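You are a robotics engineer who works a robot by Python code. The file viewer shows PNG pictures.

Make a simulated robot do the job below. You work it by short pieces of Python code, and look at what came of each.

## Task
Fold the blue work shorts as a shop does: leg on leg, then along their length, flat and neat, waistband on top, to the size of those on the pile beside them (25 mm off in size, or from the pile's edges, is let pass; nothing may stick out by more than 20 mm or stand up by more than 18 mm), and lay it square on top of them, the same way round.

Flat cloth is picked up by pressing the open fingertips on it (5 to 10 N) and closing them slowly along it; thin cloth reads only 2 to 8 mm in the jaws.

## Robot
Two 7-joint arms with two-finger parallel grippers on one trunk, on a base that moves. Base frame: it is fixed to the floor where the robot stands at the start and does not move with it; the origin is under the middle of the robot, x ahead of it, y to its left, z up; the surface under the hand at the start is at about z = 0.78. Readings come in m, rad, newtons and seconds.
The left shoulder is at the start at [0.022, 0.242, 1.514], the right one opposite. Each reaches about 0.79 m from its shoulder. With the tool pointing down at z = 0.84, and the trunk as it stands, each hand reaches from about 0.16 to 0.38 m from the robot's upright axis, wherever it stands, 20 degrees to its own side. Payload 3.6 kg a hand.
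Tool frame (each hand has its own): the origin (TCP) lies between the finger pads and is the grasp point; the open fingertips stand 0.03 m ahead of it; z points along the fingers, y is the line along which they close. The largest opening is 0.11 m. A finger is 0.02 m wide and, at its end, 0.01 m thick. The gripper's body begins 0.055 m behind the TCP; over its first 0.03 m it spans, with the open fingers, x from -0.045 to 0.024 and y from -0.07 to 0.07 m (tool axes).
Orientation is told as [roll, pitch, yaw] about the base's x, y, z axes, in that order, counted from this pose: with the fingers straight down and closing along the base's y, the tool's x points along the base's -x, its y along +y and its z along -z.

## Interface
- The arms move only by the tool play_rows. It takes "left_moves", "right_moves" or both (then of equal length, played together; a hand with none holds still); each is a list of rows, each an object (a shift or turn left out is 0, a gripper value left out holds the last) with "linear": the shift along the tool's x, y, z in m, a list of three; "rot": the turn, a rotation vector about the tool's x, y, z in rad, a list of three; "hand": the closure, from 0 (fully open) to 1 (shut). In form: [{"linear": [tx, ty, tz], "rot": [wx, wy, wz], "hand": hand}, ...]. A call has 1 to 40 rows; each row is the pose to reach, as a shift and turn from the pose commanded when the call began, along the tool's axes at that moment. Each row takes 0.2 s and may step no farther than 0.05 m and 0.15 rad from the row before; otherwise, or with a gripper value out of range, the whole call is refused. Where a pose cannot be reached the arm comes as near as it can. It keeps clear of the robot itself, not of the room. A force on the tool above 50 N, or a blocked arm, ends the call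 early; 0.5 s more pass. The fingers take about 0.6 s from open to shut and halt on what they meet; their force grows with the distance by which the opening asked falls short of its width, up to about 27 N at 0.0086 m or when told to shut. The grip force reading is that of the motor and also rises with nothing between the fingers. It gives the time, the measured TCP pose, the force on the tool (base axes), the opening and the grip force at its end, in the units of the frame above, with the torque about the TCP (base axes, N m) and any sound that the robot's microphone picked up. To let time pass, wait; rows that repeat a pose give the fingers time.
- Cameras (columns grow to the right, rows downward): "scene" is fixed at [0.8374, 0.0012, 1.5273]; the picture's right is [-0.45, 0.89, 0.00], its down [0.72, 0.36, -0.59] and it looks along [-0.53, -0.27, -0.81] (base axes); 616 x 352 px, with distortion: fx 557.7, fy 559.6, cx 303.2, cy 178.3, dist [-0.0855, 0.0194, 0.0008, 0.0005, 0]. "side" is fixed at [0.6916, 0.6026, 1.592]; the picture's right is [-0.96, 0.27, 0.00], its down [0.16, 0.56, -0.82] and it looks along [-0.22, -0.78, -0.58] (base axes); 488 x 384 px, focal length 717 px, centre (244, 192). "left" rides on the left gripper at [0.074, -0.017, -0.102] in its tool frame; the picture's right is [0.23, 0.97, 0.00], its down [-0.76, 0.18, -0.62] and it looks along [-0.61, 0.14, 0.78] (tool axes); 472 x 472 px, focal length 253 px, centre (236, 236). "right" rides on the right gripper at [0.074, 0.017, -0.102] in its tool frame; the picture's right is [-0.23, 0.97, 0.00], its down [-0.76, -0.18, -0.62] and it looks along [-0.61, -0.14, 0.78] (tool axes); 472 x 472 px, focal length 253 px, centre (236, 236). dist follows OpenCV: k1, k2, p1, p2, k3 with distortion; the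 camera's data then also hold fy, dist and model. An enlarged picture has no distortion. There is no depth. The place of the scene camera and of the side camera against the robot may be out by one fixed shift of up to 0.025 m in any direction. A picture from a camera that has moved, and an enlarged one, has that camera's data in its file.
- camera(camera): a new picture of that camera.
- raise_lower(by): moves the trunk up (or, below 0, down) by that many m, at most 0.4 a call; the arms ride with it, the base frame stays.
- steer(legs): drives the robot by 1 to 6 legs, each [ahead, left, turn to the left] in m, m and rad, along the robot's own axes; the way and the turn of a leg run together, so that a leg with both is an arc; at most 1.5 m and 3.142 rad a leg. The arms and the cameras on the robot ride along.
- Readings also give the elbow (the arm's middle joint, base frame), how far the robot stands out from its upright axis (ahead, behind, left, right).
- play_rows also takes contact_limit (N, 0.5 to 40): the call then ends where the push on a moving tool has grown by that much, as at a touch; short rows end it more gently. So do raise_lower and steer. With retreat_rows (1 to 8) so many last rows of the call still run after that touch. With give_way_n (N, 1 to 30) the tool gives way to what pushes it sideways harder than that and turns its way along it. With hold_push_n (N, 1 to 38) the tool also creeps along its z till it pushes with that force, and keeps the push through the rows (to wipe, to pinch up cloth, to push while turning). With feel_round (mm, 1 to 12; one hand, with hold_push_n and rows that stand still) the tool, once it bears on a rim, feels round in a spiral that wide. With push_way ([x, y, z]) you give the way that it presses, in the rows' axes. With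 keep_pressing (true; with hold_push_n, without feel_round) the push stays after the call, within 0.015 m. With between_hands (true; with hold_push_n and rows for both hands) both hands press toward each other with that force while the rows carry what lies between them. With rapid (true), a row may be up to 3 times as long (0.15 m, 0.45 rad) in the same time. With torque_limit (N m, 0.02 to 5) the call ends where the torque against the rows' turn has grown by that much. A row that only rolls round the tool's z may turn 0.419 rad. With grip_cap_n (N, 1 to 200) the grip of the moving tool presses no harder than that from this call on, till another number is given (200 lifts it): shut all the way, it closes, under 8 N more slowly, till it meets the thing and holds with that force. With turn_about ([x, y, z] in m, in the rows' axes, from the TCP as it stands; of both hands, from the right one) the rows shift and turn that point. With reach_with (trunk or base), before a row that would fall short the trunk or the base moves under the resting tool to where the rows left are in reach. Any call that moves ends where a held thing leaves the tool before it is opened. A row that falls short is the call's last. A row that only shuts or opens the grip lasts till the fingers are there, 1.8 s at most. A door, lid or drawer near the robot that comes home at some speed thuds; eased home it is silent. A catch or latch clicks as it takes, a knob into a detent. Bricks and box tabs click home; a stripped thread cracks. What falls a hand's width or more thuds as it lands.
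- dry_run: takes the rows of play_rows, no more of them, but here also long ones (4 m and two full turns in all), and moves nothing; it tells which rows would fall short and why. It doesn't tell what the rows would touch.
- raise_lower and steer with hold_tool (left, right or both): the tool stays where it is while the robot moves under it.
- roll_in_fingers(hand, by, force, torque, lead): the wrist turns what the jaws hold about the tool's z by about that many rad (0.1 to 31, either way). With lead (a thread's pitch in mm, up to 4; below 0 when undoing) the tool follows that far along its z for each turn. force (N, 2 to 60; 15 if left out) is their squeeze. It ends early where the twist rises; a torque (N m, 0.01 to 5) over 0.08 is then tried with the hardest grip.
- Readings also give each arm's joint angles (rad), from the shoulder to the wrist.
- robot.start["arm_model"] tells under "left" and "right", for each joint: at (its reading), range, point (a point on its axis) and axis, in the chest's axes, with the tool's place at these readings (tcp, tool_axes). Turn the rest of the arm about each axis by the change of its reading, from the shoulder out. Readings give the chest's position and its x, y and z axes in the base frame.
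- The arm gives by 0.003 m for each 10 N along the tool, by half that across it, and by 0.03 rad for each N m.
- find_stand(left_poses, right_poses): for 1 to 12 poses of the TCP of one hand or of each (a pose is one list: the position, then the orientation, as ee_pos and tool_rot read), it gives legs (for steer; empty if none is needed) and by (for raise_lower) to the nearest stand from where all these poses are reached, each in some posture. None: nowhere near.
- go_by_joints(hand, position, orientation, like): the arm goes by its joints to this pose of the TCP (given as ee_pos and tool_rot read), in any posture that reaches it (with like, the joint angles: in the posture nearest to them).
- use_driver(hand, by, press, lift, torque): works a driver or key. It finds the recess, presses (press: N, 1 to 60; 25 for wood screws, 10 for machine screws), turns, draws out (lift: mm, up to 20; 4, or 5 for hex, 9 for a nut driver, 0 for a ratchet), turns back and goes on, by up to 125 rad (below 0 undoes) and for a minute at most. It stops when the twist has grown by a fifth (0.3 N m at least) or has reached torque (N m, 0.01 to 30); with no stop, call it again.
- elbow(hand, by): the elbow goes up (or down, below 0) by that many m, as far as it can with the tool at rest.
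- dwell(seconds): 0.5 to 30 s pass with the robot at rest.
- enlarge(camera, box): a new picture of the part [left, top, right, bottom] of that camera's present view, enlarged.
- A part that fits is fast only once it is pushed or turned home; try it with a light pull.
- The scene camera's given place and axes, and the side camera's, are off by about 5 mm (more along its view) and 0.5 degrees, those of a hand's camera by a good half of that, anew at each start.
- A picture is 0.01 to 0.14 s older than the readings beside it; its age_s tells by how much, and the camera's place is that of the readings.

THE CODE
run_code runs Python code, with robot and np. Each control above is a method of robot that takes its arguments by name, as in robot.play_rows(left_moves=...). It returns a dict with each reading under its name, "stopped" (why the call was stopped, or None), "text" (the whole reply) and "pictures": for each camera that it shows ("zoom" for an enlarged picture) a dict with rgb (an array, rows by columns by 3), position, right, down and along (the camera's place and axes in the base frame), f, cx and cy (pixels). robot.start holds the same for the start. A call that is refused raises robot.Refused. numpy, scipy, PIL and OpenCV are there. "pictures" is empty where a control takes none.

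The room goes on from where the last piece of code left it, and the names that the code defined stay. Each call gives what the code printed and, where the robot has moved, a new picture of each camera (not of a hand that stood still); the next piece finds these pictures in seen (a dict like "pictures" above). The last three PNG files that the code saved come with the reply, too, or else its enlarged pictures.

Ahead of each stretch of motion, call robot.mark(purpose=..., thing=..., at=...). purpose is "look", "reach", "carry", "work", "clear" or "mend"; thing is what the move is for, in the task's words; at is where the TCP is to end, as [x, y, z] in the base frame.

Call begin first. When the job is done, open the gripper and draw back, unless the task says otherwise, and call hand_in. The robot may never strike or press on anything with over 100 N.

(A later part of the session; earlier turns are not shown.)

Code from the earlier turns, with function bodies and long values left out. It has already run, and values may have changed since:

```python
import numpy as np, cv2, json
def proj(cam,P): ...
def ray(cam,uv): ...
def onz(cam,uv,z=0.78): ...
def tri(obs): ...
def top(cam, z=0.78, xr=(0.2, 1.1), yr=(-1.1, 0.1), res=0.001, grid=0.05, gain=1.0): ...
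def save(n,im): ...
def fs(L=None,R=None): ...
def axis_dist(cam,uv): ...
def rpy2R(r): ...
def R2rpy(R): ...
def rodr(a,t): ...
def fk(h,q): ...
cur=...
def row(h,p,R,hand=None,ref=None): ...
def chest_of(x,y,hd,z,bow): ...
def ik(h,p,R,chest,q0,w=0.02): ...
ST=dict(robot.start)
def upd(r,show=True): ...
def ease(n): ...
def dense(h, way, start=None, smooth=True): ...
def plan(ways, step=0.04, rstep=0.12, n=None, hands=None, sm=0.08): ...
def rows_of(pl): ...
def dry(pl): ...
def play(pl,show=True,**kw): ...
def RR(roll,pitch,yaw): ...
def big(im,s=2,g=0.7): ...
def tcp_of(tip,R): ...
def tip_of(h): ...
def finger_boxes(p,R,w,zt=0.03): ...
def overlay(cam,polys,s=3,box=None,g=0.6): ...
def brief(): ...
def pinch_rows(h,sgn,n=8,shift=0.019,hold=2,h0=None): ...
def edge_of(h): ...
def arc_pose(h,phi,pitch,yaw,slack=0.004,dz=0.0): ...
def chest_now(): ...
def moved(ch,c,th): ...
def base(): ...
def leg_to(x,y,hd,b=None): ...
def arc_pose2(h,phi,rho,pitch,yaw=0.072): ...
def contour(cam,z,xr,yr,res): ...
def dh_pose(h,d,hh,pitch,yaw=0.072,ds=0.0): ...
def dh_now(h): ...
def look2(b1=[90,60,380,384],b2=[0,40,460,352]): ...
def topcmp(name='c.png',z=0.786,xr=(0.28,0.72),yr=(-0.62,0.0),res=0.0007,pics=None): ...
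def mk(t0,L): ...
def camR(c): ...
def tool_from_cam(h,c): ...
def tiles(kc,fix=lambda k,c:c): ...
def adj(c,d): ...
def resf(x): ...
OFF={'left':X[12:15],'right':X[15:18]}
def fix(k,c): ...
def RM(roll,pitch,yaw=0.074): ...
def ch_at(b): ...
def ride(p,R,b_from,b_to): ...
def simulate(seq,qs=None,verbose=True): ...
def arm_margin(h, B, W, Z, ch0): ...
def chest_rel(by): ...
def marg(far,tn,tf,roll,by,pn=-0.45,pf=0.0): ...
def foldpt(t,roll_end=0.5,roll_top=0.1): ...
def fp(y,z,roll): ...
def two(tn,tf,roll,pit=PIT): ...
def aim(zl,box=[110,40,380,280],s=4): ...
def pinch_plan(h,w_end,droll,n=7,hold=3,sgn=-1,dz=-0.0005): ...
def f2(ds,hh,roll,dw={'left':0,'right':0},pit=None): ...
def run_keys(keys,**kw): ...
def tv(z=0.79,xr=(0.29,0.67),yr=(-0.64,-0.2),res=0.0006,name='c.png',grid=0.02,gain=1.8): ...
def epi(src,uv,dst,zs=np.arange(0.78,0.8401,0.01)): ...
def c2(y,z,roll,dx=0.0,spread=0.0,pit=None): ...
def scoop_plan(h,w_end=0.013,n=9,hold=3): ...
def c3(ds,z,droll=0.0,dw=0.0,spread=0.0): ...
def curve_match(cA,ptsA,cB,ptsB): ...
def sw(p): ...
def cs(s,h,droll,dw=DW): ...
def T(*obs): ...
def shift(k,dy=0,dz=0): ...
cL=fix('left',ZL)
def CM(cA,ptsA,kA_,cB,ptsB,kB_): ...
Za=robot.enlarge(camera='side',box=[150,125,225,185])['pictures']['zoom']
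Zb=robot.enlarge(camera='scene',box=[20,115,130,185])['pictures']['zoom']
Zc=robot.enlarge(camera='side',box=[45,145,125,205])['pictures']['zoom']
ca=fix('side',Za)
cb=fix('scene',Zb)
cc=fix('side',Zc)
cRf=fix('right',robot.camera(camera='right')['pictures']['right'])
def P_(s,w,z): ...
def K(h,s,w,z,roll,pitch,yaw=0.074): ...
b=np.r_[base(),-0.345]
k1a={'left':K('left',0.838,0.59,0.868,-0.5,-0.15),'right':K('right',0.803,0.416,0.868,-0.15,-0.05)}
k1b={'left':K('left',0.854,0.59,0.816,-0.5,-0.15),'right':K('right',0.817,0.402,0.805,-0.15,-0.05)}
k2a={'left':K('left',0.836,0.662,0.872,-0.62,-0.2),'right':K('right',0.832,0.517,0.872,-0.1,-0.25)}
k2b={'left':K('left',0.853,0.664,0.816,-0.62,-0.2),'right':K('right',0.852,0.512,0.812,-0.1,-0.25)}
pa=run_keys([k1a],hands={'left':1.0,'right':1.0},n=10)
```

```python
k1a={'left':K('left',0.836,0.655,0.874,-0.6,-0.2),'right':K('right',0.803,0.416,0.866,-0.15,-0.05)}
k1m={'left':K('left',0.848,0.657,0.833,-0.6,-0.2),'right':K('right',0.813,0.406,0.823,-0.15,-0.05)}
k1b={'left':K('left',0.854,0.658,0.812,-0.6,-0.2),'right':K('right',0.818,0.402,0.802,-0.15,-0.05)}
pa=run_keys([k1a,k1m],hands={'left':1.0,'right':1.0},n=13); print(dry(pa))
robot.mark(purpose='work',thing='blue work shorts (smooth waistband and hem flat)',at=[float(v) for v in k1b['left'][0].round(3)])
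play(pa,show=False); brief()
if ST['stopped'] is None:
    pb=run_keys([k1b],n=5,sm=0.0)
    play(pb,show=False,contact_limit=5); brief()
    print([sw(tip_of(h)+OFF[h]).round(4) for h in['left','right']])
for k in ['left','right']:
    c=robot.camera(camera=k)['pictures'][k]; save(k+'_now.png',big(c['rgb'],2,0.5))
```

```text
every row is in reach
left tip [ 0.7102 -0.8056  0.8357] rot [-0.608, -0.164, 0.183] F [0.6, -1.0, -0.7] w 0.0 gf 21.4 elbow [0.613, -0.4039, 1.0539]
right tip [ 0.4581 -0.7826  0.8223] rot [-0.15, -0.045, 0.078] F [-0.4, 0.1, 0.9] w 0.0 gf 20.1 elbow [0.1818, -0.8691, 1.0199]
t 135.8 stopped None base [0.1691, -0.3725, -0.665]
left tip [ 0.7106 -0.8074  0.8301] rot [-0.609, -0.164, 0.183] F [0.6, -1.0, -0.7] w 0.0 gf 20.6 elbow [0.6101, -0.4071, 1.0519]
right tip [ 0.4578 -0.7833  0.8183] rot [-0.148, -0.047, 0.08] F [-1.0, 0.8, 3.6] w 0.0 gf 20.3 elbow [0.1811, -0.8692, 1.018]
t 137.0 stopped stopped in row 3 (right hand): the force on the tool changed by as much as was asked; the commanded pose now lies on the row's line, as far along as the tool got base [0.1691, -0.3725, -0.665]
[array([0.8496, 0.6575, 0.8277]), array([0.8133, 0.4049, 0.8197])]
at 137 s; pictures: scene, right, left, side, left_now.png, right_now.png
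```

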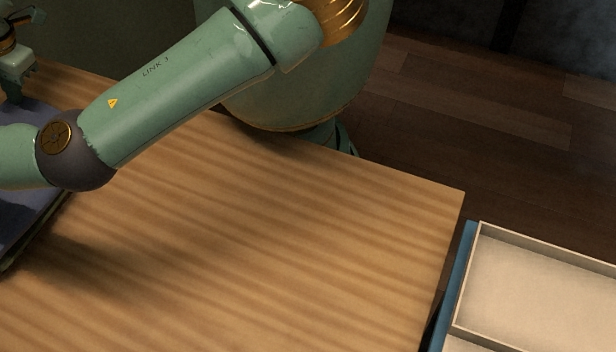

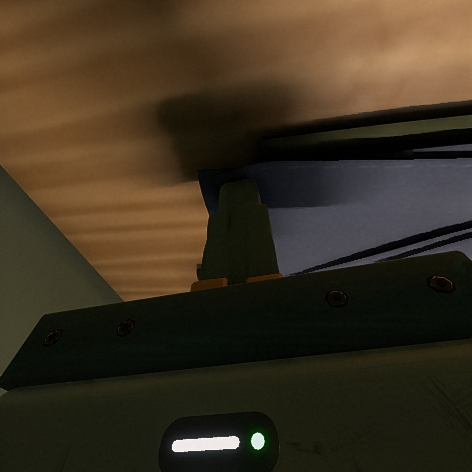

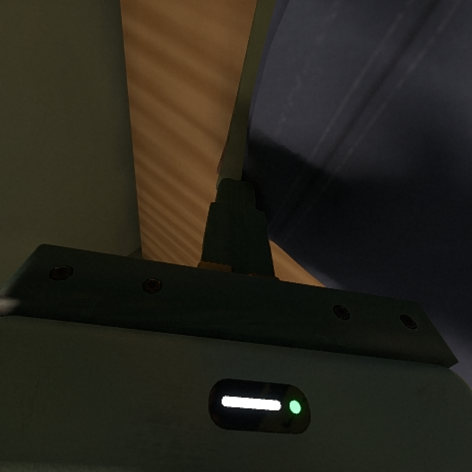

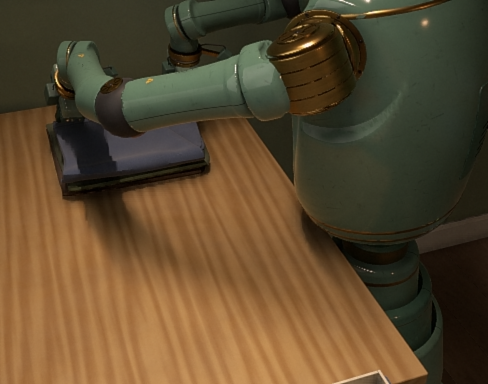

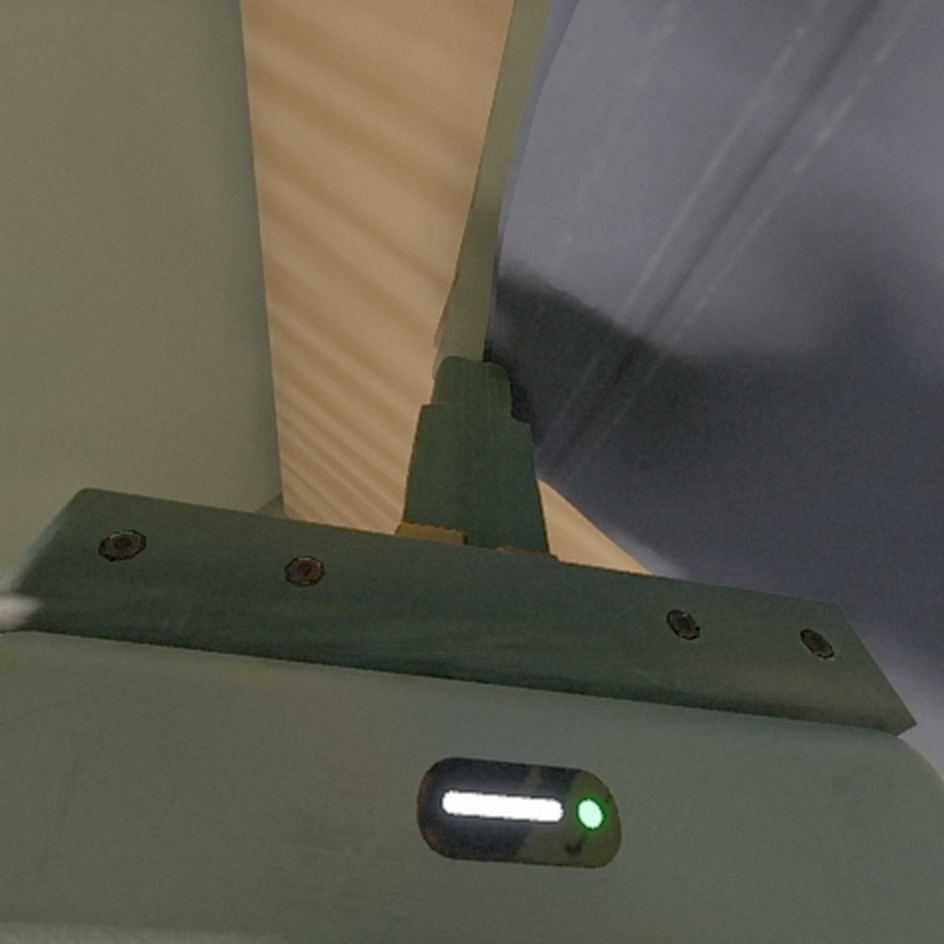

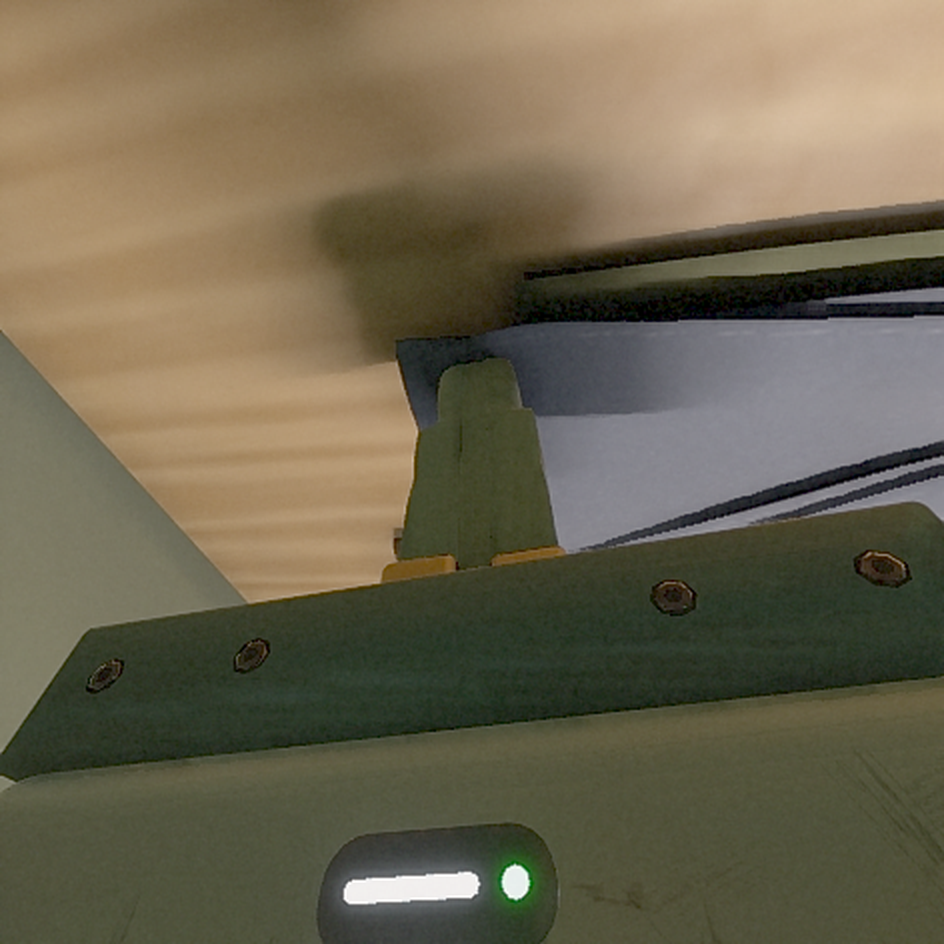

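```python
pb=run_keys([{'left':K('left',0.850,0.658,0.812,-0.6,-0.2)}],n=4,sm=0.0)
play(pb,show=False,contact_limit=6); brief()
print([sw(tip_of(h)+OFF[h]).round(4) for h in['left','right']])
c=robot.camera(camera='left')['pictures']['left']; save('left_now.png',big(c['rgb'],2,0.45))
```

```text
left tip [ 0.7118 -0.8078  0.8229] rot [-0.609, -0.164, 0.192] F [-0.1, -0.5, 2.1] w 0.0 gf 21.3 elbow [0.607, -0.4088, 1.0491]
right tip [ 0.4577 -0.7833  0.8188] rot [-0.15, -0.047, 0.08] F [-0.2, 0.3, 1.5] w 0.0 gf 20.3 elbow [0.181, -0.8692, 1.0191]
t 138.4 stopped stopped in row 4 (left hand): the force on the tool changed by as much as was asked; the commanded pose now lies on the row's line, as far along as the tool got base [0.1691, -0.3725, -0.665]
[array([0.85  , 0.6588, 0.8205]), array([0.8132, 0.4048, 0.8202])]
at 138 s; pictures: scene, left, side, left_now.png
```

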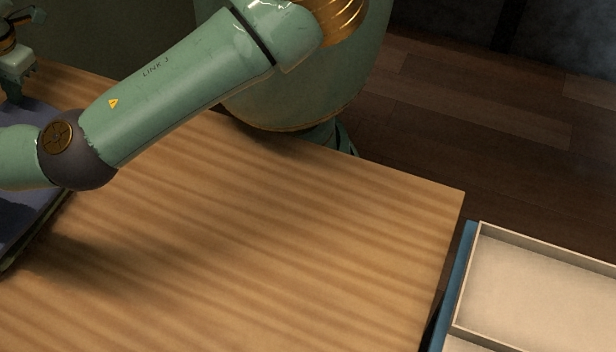

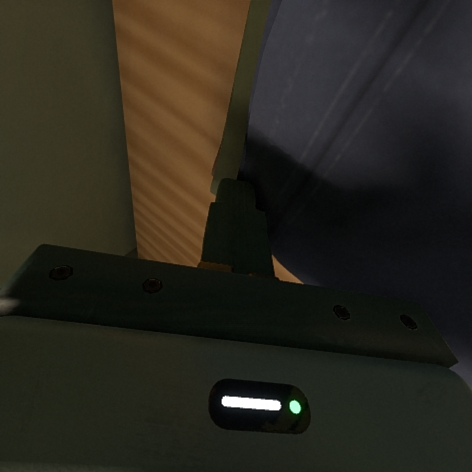

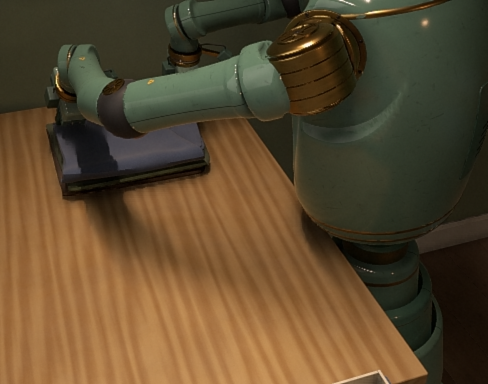

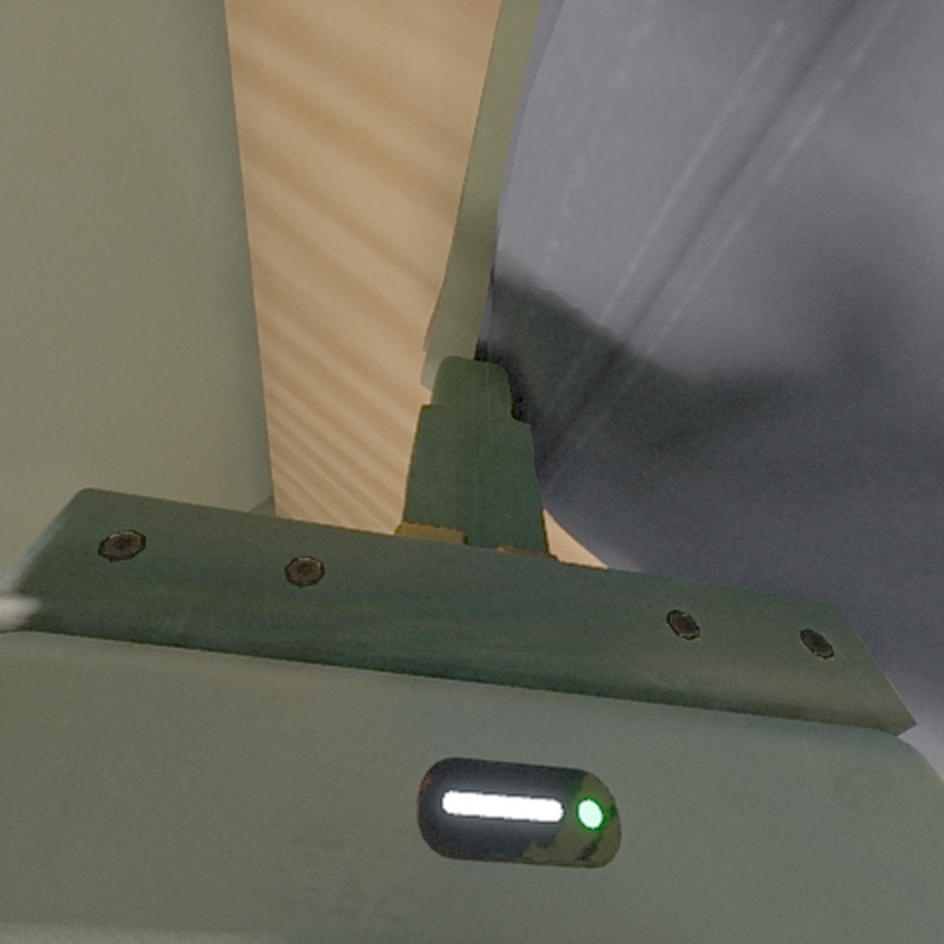

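```python
z=robot.enlarge(camera='side',box=[35,95,135,175])['pictures']['zoom']; save('a.png',big(z['rgb'],2.4,0.45))
z=robot.enlarge(camera='scene',box=[0,70,90,140])['pictures']['zoom']; save('b.png',big(z['rgb'],2,0.45))
c=robot.camera(camera='right')['pictures']['right']; save('right_now.png',big(c['rgb'],2,0.45))
```

```text
at 138 s; pictures: a.png, b.png, right_now.png
```

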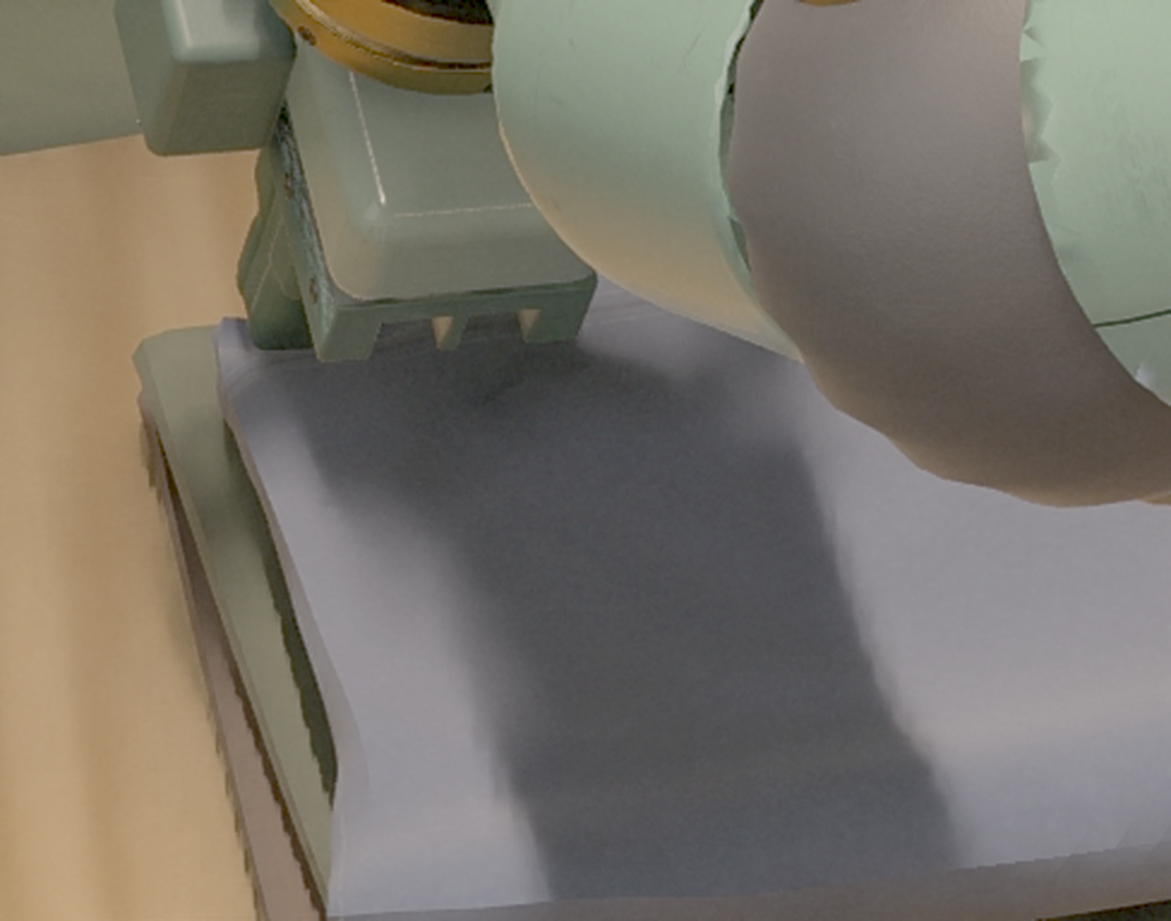

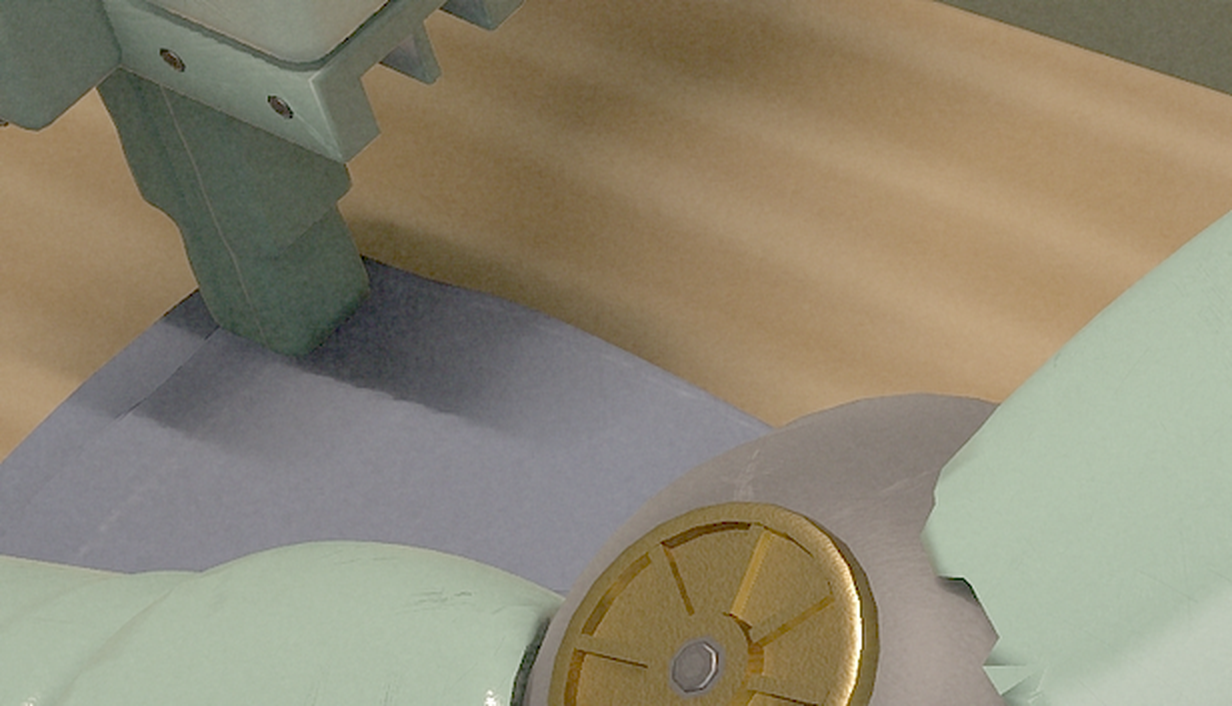

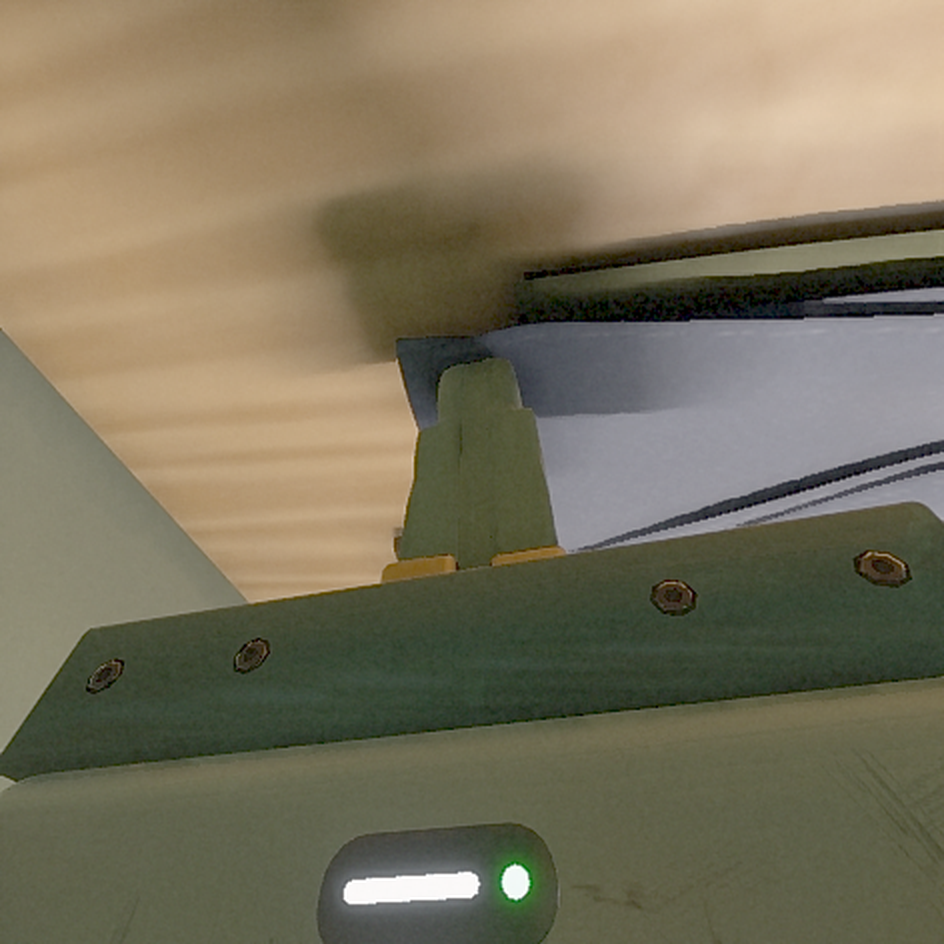

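```python
kv={'left':K('left',0.835,0.665,0.89,-0.57,-0.18),'right':K('right',0.808,0.412,0.868,-0.15,-0.06)}
k2a={'left':K('left',0.79,0.68,1.05,-0.4,-0.1),'right':K('right',0.828,0.515,0.885,-0.15,-0.15)}
pa=run_keys([kv,k2a],n=12); print(dry(pa))
play(pa,show=False); brief()
ZD=robot.enlarge(camera='side',box=[30,80,230,210])['pictures']['zoom']; cD=fix('side',ZD); save('a.png',big(ZD['rgb'],2.4,0.5))
for k in ['left','right']:
    c=robot.camera(camera=k)['pictures'][k]; save(k+'_now.png',big(c['rgb'],2,0.5))
```

```text
every row is in reach
left tip [ 0.7279 -0.7458  1.0513] rot [-0.407, -0.097, 0.119] F [0.2, -0.6, -0.6] w 0.0 gf 21.8 elbow [0.65, -0.387, 1.174]
right tip [ 0.5687 -0.791   0.8833] rot [-0.153, -0.146, 0.092] F [-0.1, -0.1, -0.2] w 0.0 gf 20.1 elbow [0.2599, -0.8398, 1.049]
t 141.2 stopped None base [0.1691, -0.3725, -0.665]
at 141 s; pictures: scene, right, left, side, a.png, left_now.png, right_now.png
```

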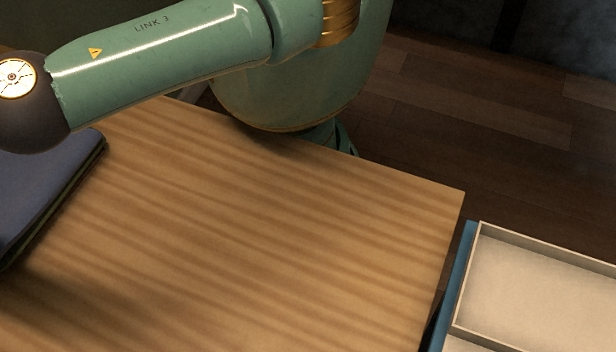

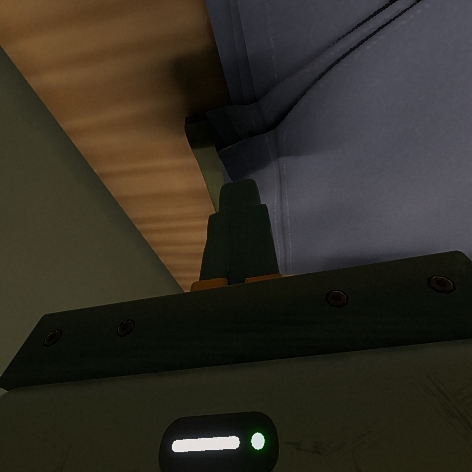

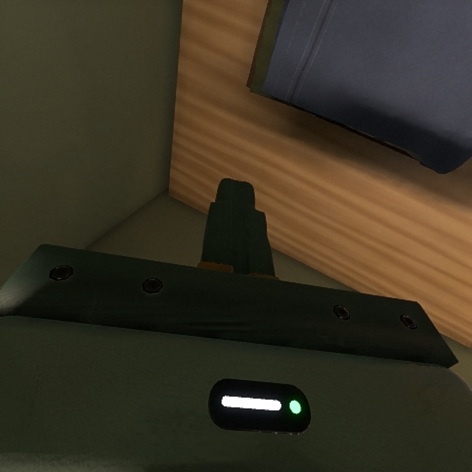

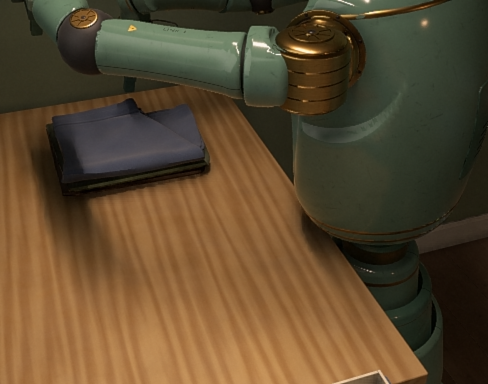

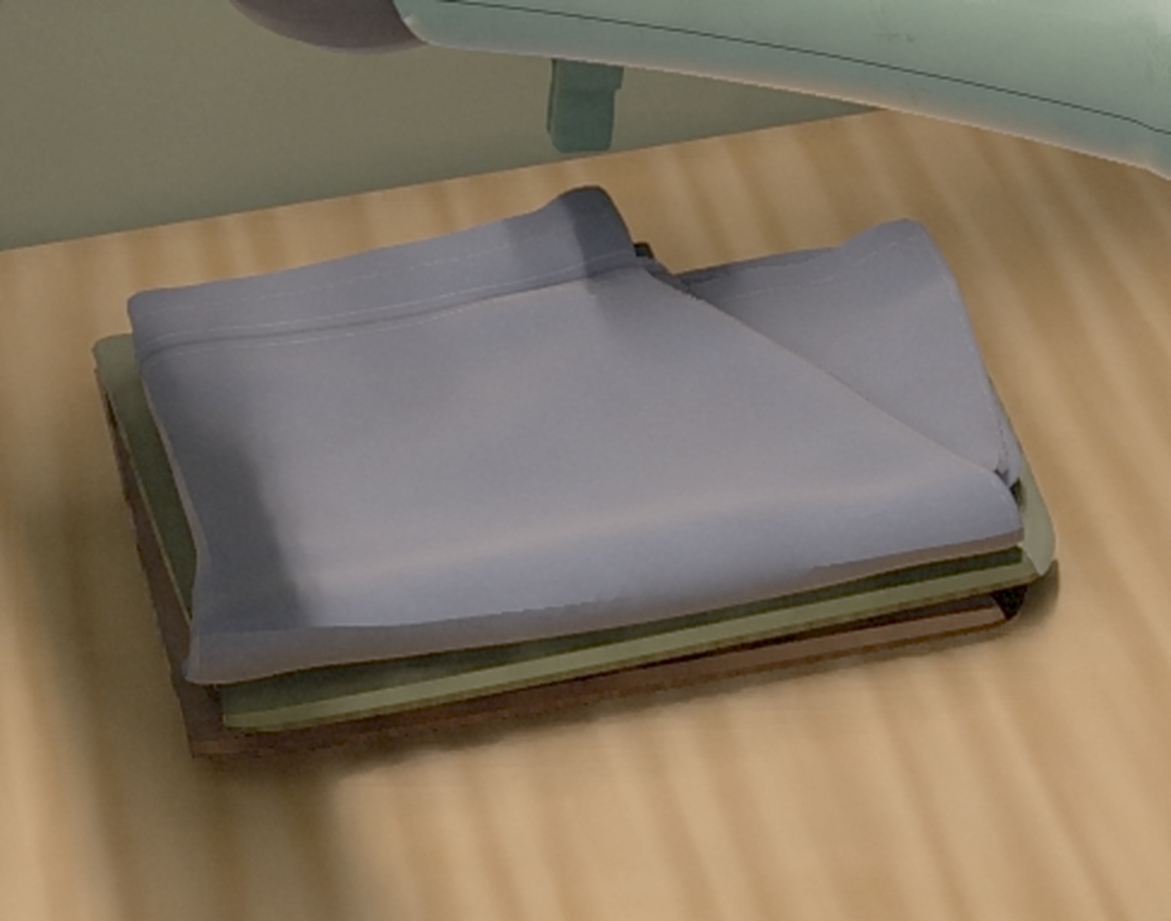

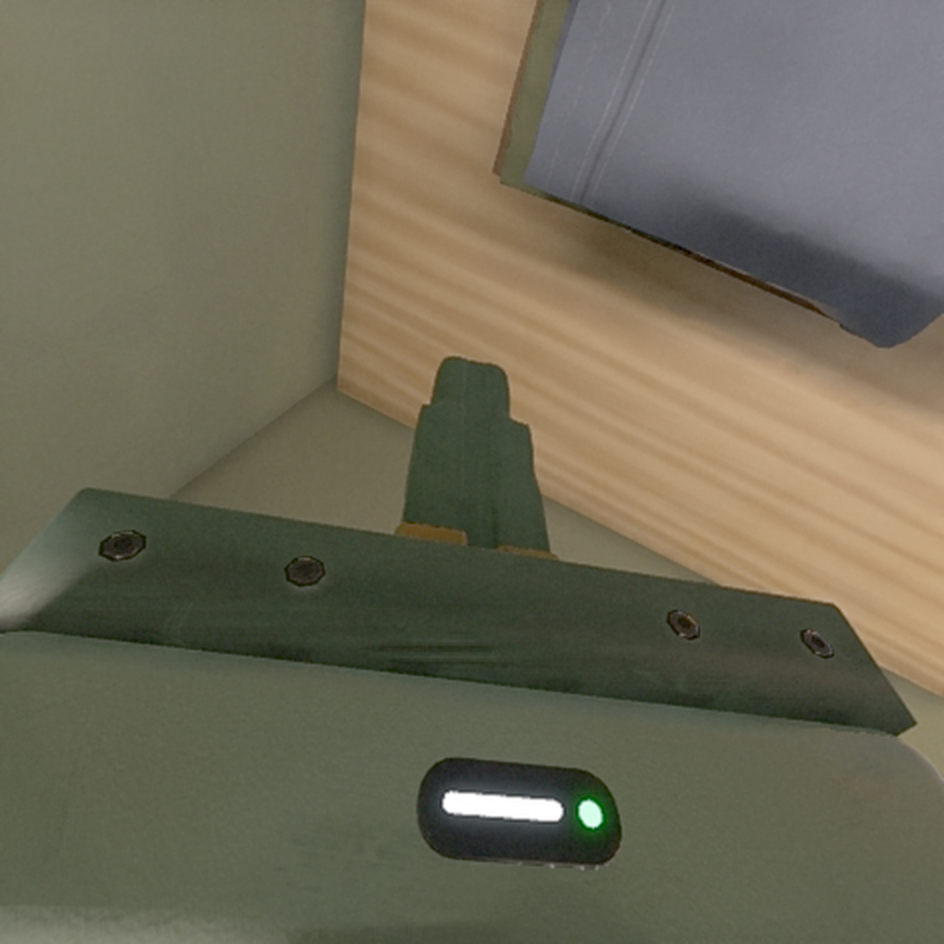

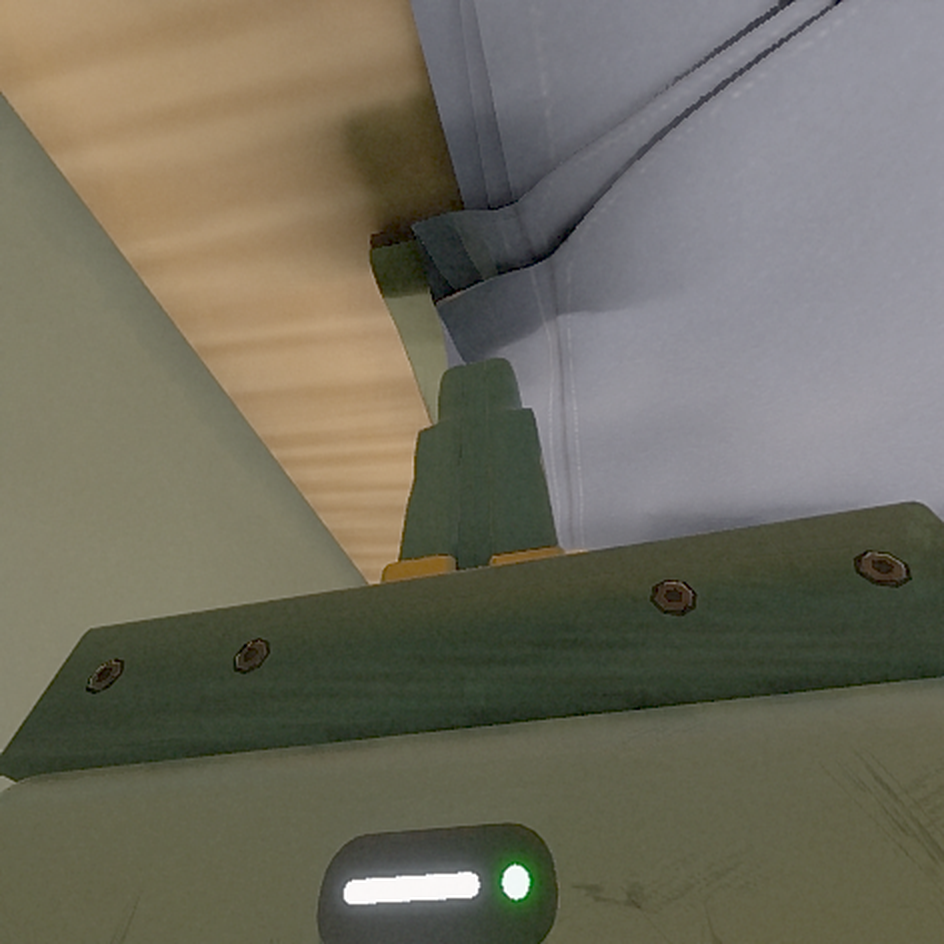

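```python
kb1={'right':K('right',0.832,0.516,0.858,-0.12,-0.12)}
kb2={'right':K('right',0.841,0.511,0.830,-0.08,-0.1)}
kb3={'right':K('right',0.844,0.510,0.810,-0.08,-0.1)}
robot.mark(purpose='work',thing='blue work shorts (smooth waistband flat)',at=[float(v) for v in kb3['right'][0].round(3)])
pb=run_keys([kb1,kb2,kb3],n=9,sm=0.05); print(dry(pb))
play(pb,show=False,contact_limit=7); brief()
print([sw(tip_of(h)+OFF[h]).round(4) for h in['left','right']])
ZD=robot.enlarge(camera='side',box=[30,80,230,210])['pictures']['zoom']; cD=fix('side',ZD); save('a.png',big(ZD['rgb'],2.4,0.5))
for k in ['right']:
    c=robot.camera(camera=k)['pictures'][k]; save(k+'_now.png',big(c['rgb'],2,0.5))
```

```text
every row is in reach
left tip [ 0.7273 -0.7458  1.0519] rot [-0.407, -0.097, 0.119] F [0.3, -0.5, -0.6] w 0.0 gf 21.4 elbow [0.65, -0.387, 1.174]
right tip [ 0.5663 -0.8049  0.823 ] rot [-0.077, -0.107, 0.089] F [-0.6, 0.2, 3.5] w 0.0 gf 20.2 elbow [0.2549, -0.829, 1.024]
t 144.7 stopped stopped in row 9 (right hand): the force on the tool changed by as much as was asked; the commanded pose now lies on the row's line, as far along as the tool got base [0.1691, -0.3725, -0.665]
[array([0.7892, 0.6782, 1.0495]), array([0.8419, 0.5117, 0.8244])]
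at 145 s; pictures: scene, right, side, a.png, right_now.png
```

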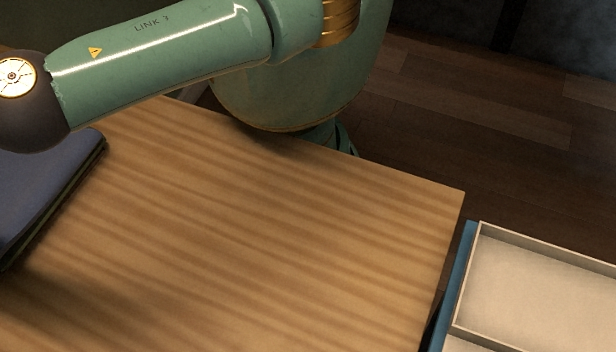

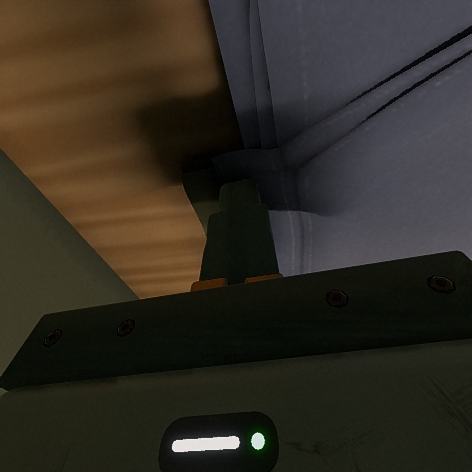

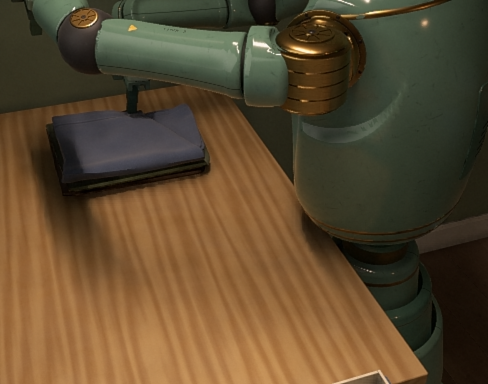

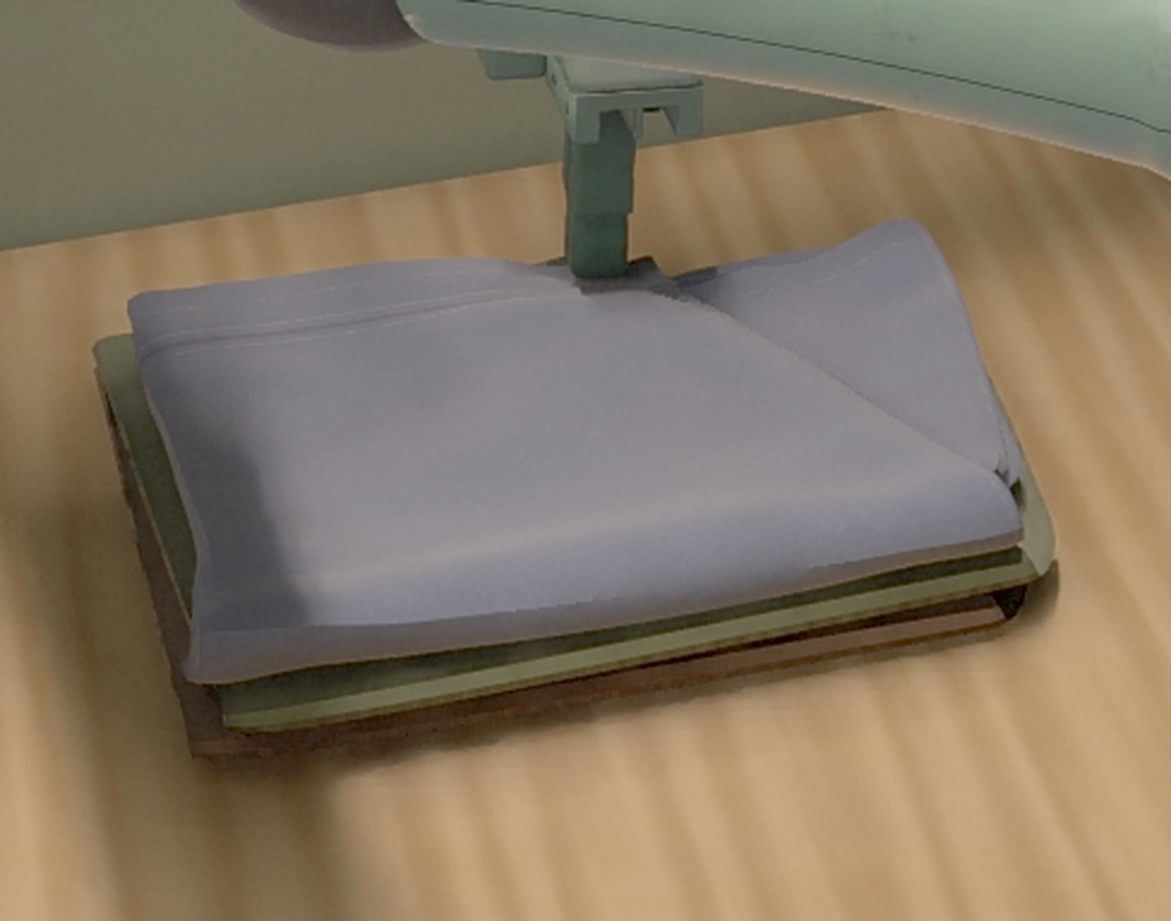

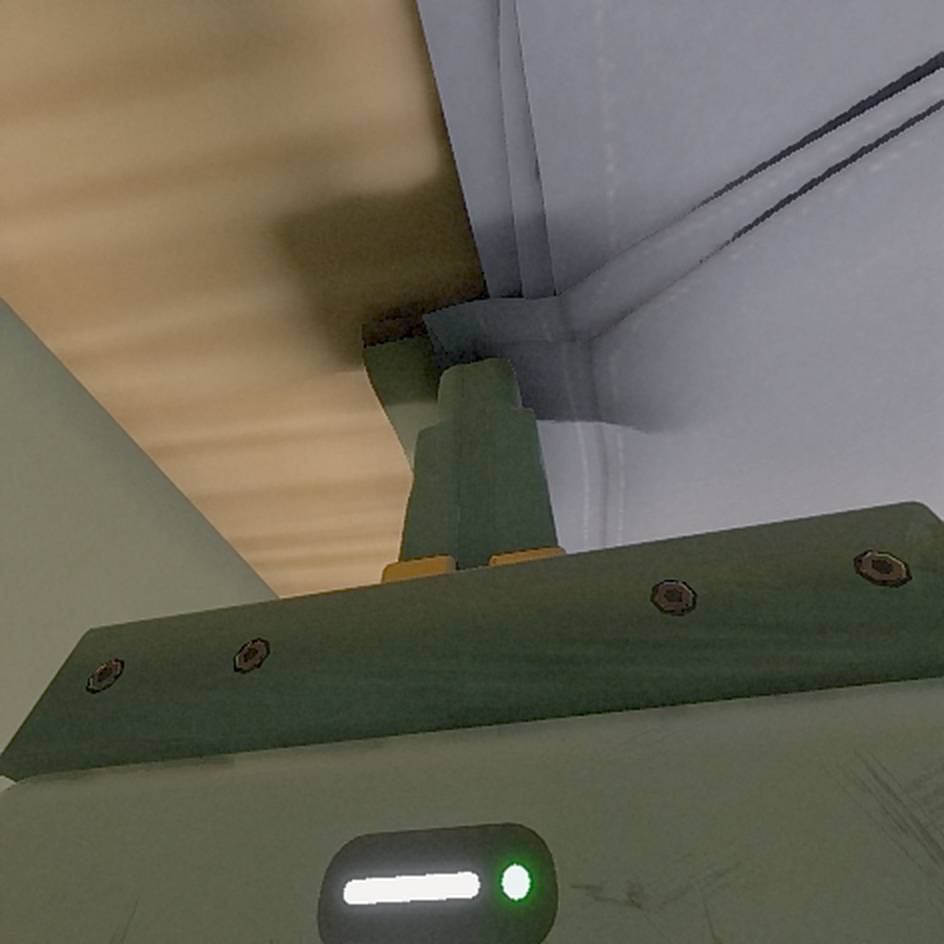

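```python
kc1={'right':K('right',0.841,0.518,0.855,-0.1,-0.14)}
kc2={'right':K('right',0.842,0.565,0.858,-0.12,-0.2)}
kc3={'right':K('right',0.848,0.577,0.835,-0.1,-0.2)}
kc4={'right':K('right',0.850,0.578,0.808,-0.1,-0.2)}
robot.mark(purpose='work',thing='blue work shorts (smooth waistband flat)',at=[float(v) for v in kc4['right'][0].round(3)])
pa=run_keys([kc1,kc2,kc3],n=7,sm=0.07); print(dry(pa))
play(pa,show=False)
pb=run_keys([kc4],n=4,sm=0.0)
play(pb,show=False,contact_limit=7); brief()
print([sw(tip_of(h)+OFF[h]).round(4) for h in['left','right']])
ZD=robot.enlarge(camera='side',box=[30,80,230,210])['pictures']['zoom']; cD=fix('side',ZD); save('a.png',big(ZD['rgb'],2.4,0.5))
for k in ['right']:
    c=robot.camera(camera=k)['pictures'][k]; save(k+'_now.png',big(c['rgb'],2,0.5))
```

```text
every row is in reach
left tip [ 0.7274 -0.7458  1.0519] rot [-0.407, -0.097, 0.119] F [0.3, -0.6, -0.5] w 0.0 gf 21.3 elbow [0.65, -0.387, 1.174]
right tip [ 0.6322 -0.8082  0.8226] rot [-0.101, -0.195, 0.091] F [0.3, -0.4, 2.8] w 0.0 gf 20.2 elbow [0.2982, -0.796, 1.036]
t 147.8 stopped stopped in row 3 (right hand): the force on the tool changed by as much as was asked; the commanded pose now lies on the row's line, as far along as the tool got base [0.1691, -0.3726, -0.665]
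[array([0.7892, 0.6783, 1.0495]), array([0.8494, 0.5773, 0.8241])]
at 148 s; pictures: scene, right, side, a.png, right_now.png
```

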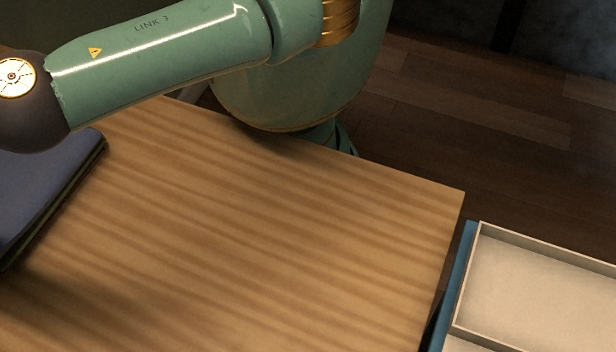

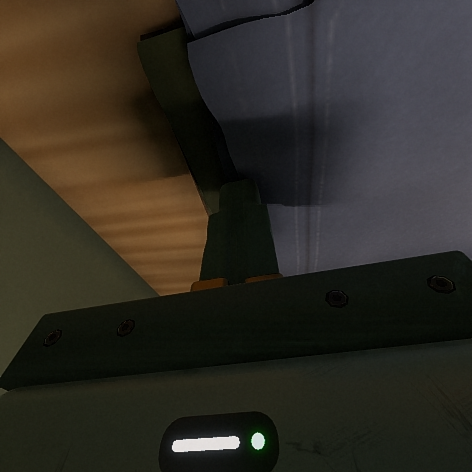

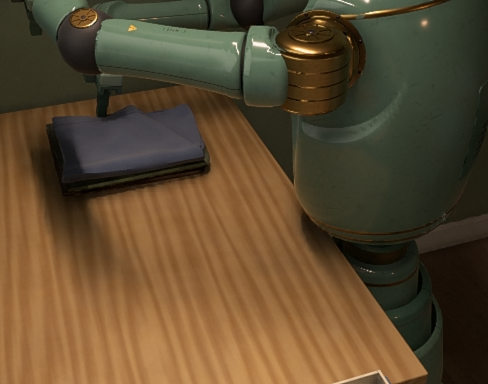

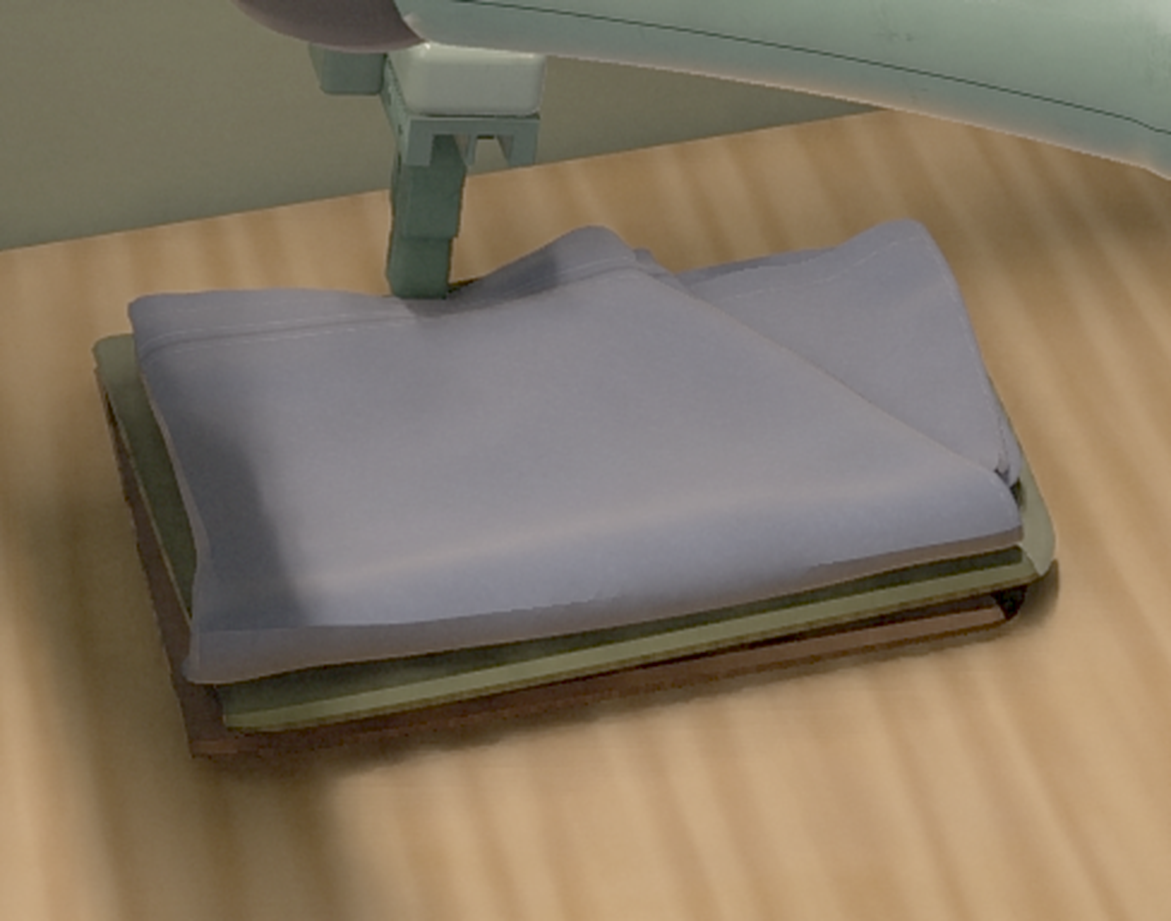

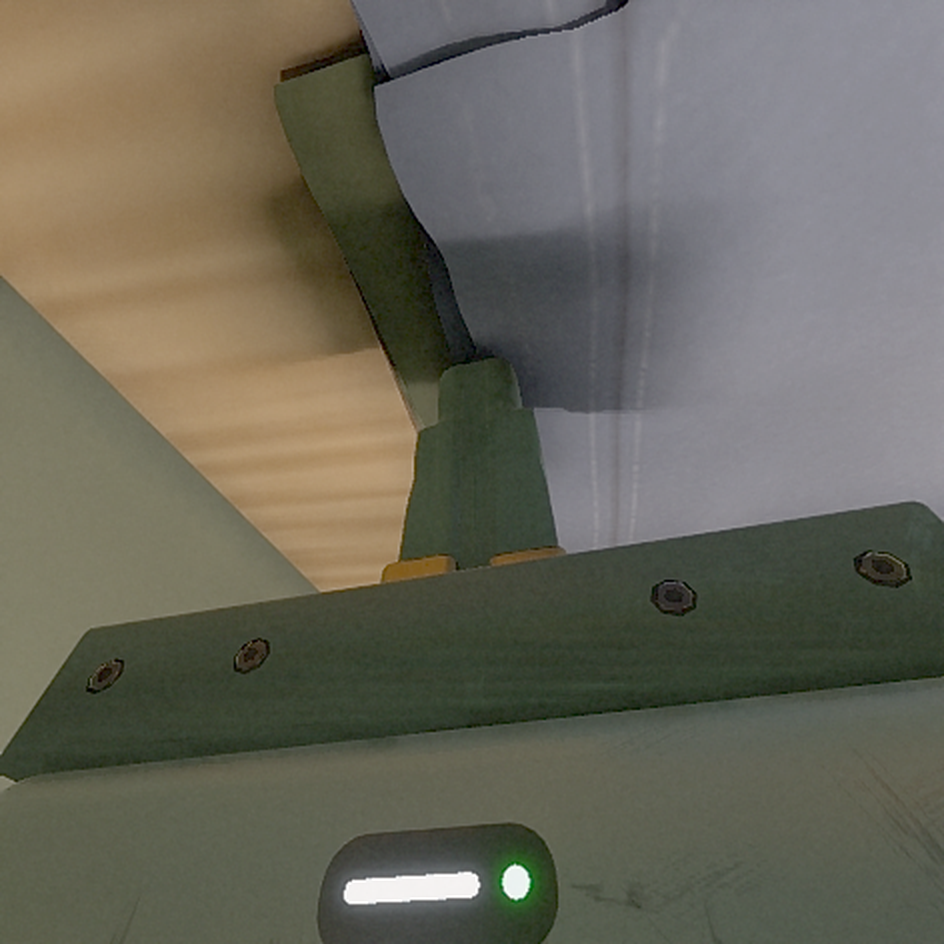

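```python
cRf=fix('right',robot.camera(camera='right')['pictures']['right'])
Z2=robot.enlarge(camera='side',box=[105,92,205,142])['pictures']['zoom']; save('a.png',big(Z2['rgb'],2.4,0.5)); cD2=fix('side',Z2)
print('corner',T((cRf,(375,88),2),(cD,(605,228),2.4)))
print('seam',T((cRf,(622,10),2),(cD,(635,265),2.4)))
CM(cD,[(470,283),(500,268),(540,246),(575,230)],2.4,cRf,[(375,88),(380,130),(400,190),(435,245),(455,300),(475,352)],2)
CM(cD,[(460,303),(520,293),(570,278),(610,266)],2.4,cRf,[(622,10),(622,100),(622,250),(618,400),(612,540)],2)
```

```text
corner (array([0.85 , 0.502, 0.831]), array([0.0028, 0.0028]))
seam (array([0.809, 0.499, 0.837]), array([0.0026, 0.0026]))
   (470, 283) [0.847 0.558 0.821] 0.0 [467. 331.]
   (500, 268) [0.847 0.546 0.825] 0.0 [456. 302.]
   (540, 246) [0.846 0.53  0.832] 0.0 [439. 256.]
   (575, 230) [0.849 0.516 0.834] 0.0 [405. 197.]
   (460, 303) [0.809 0.567 0.834] 0.0001 [619. 373.]
   (520, 293) [0.808 0.545 0.835] 0.0001 [621. 294.]
   (570, 278) [0.809 0.526 0.837] 0.0 [622. 215.]
   (610, 266) [0.809 0.511 0.839] 0.0 [622. 127.]
at 148 s; pictures: a.png
```

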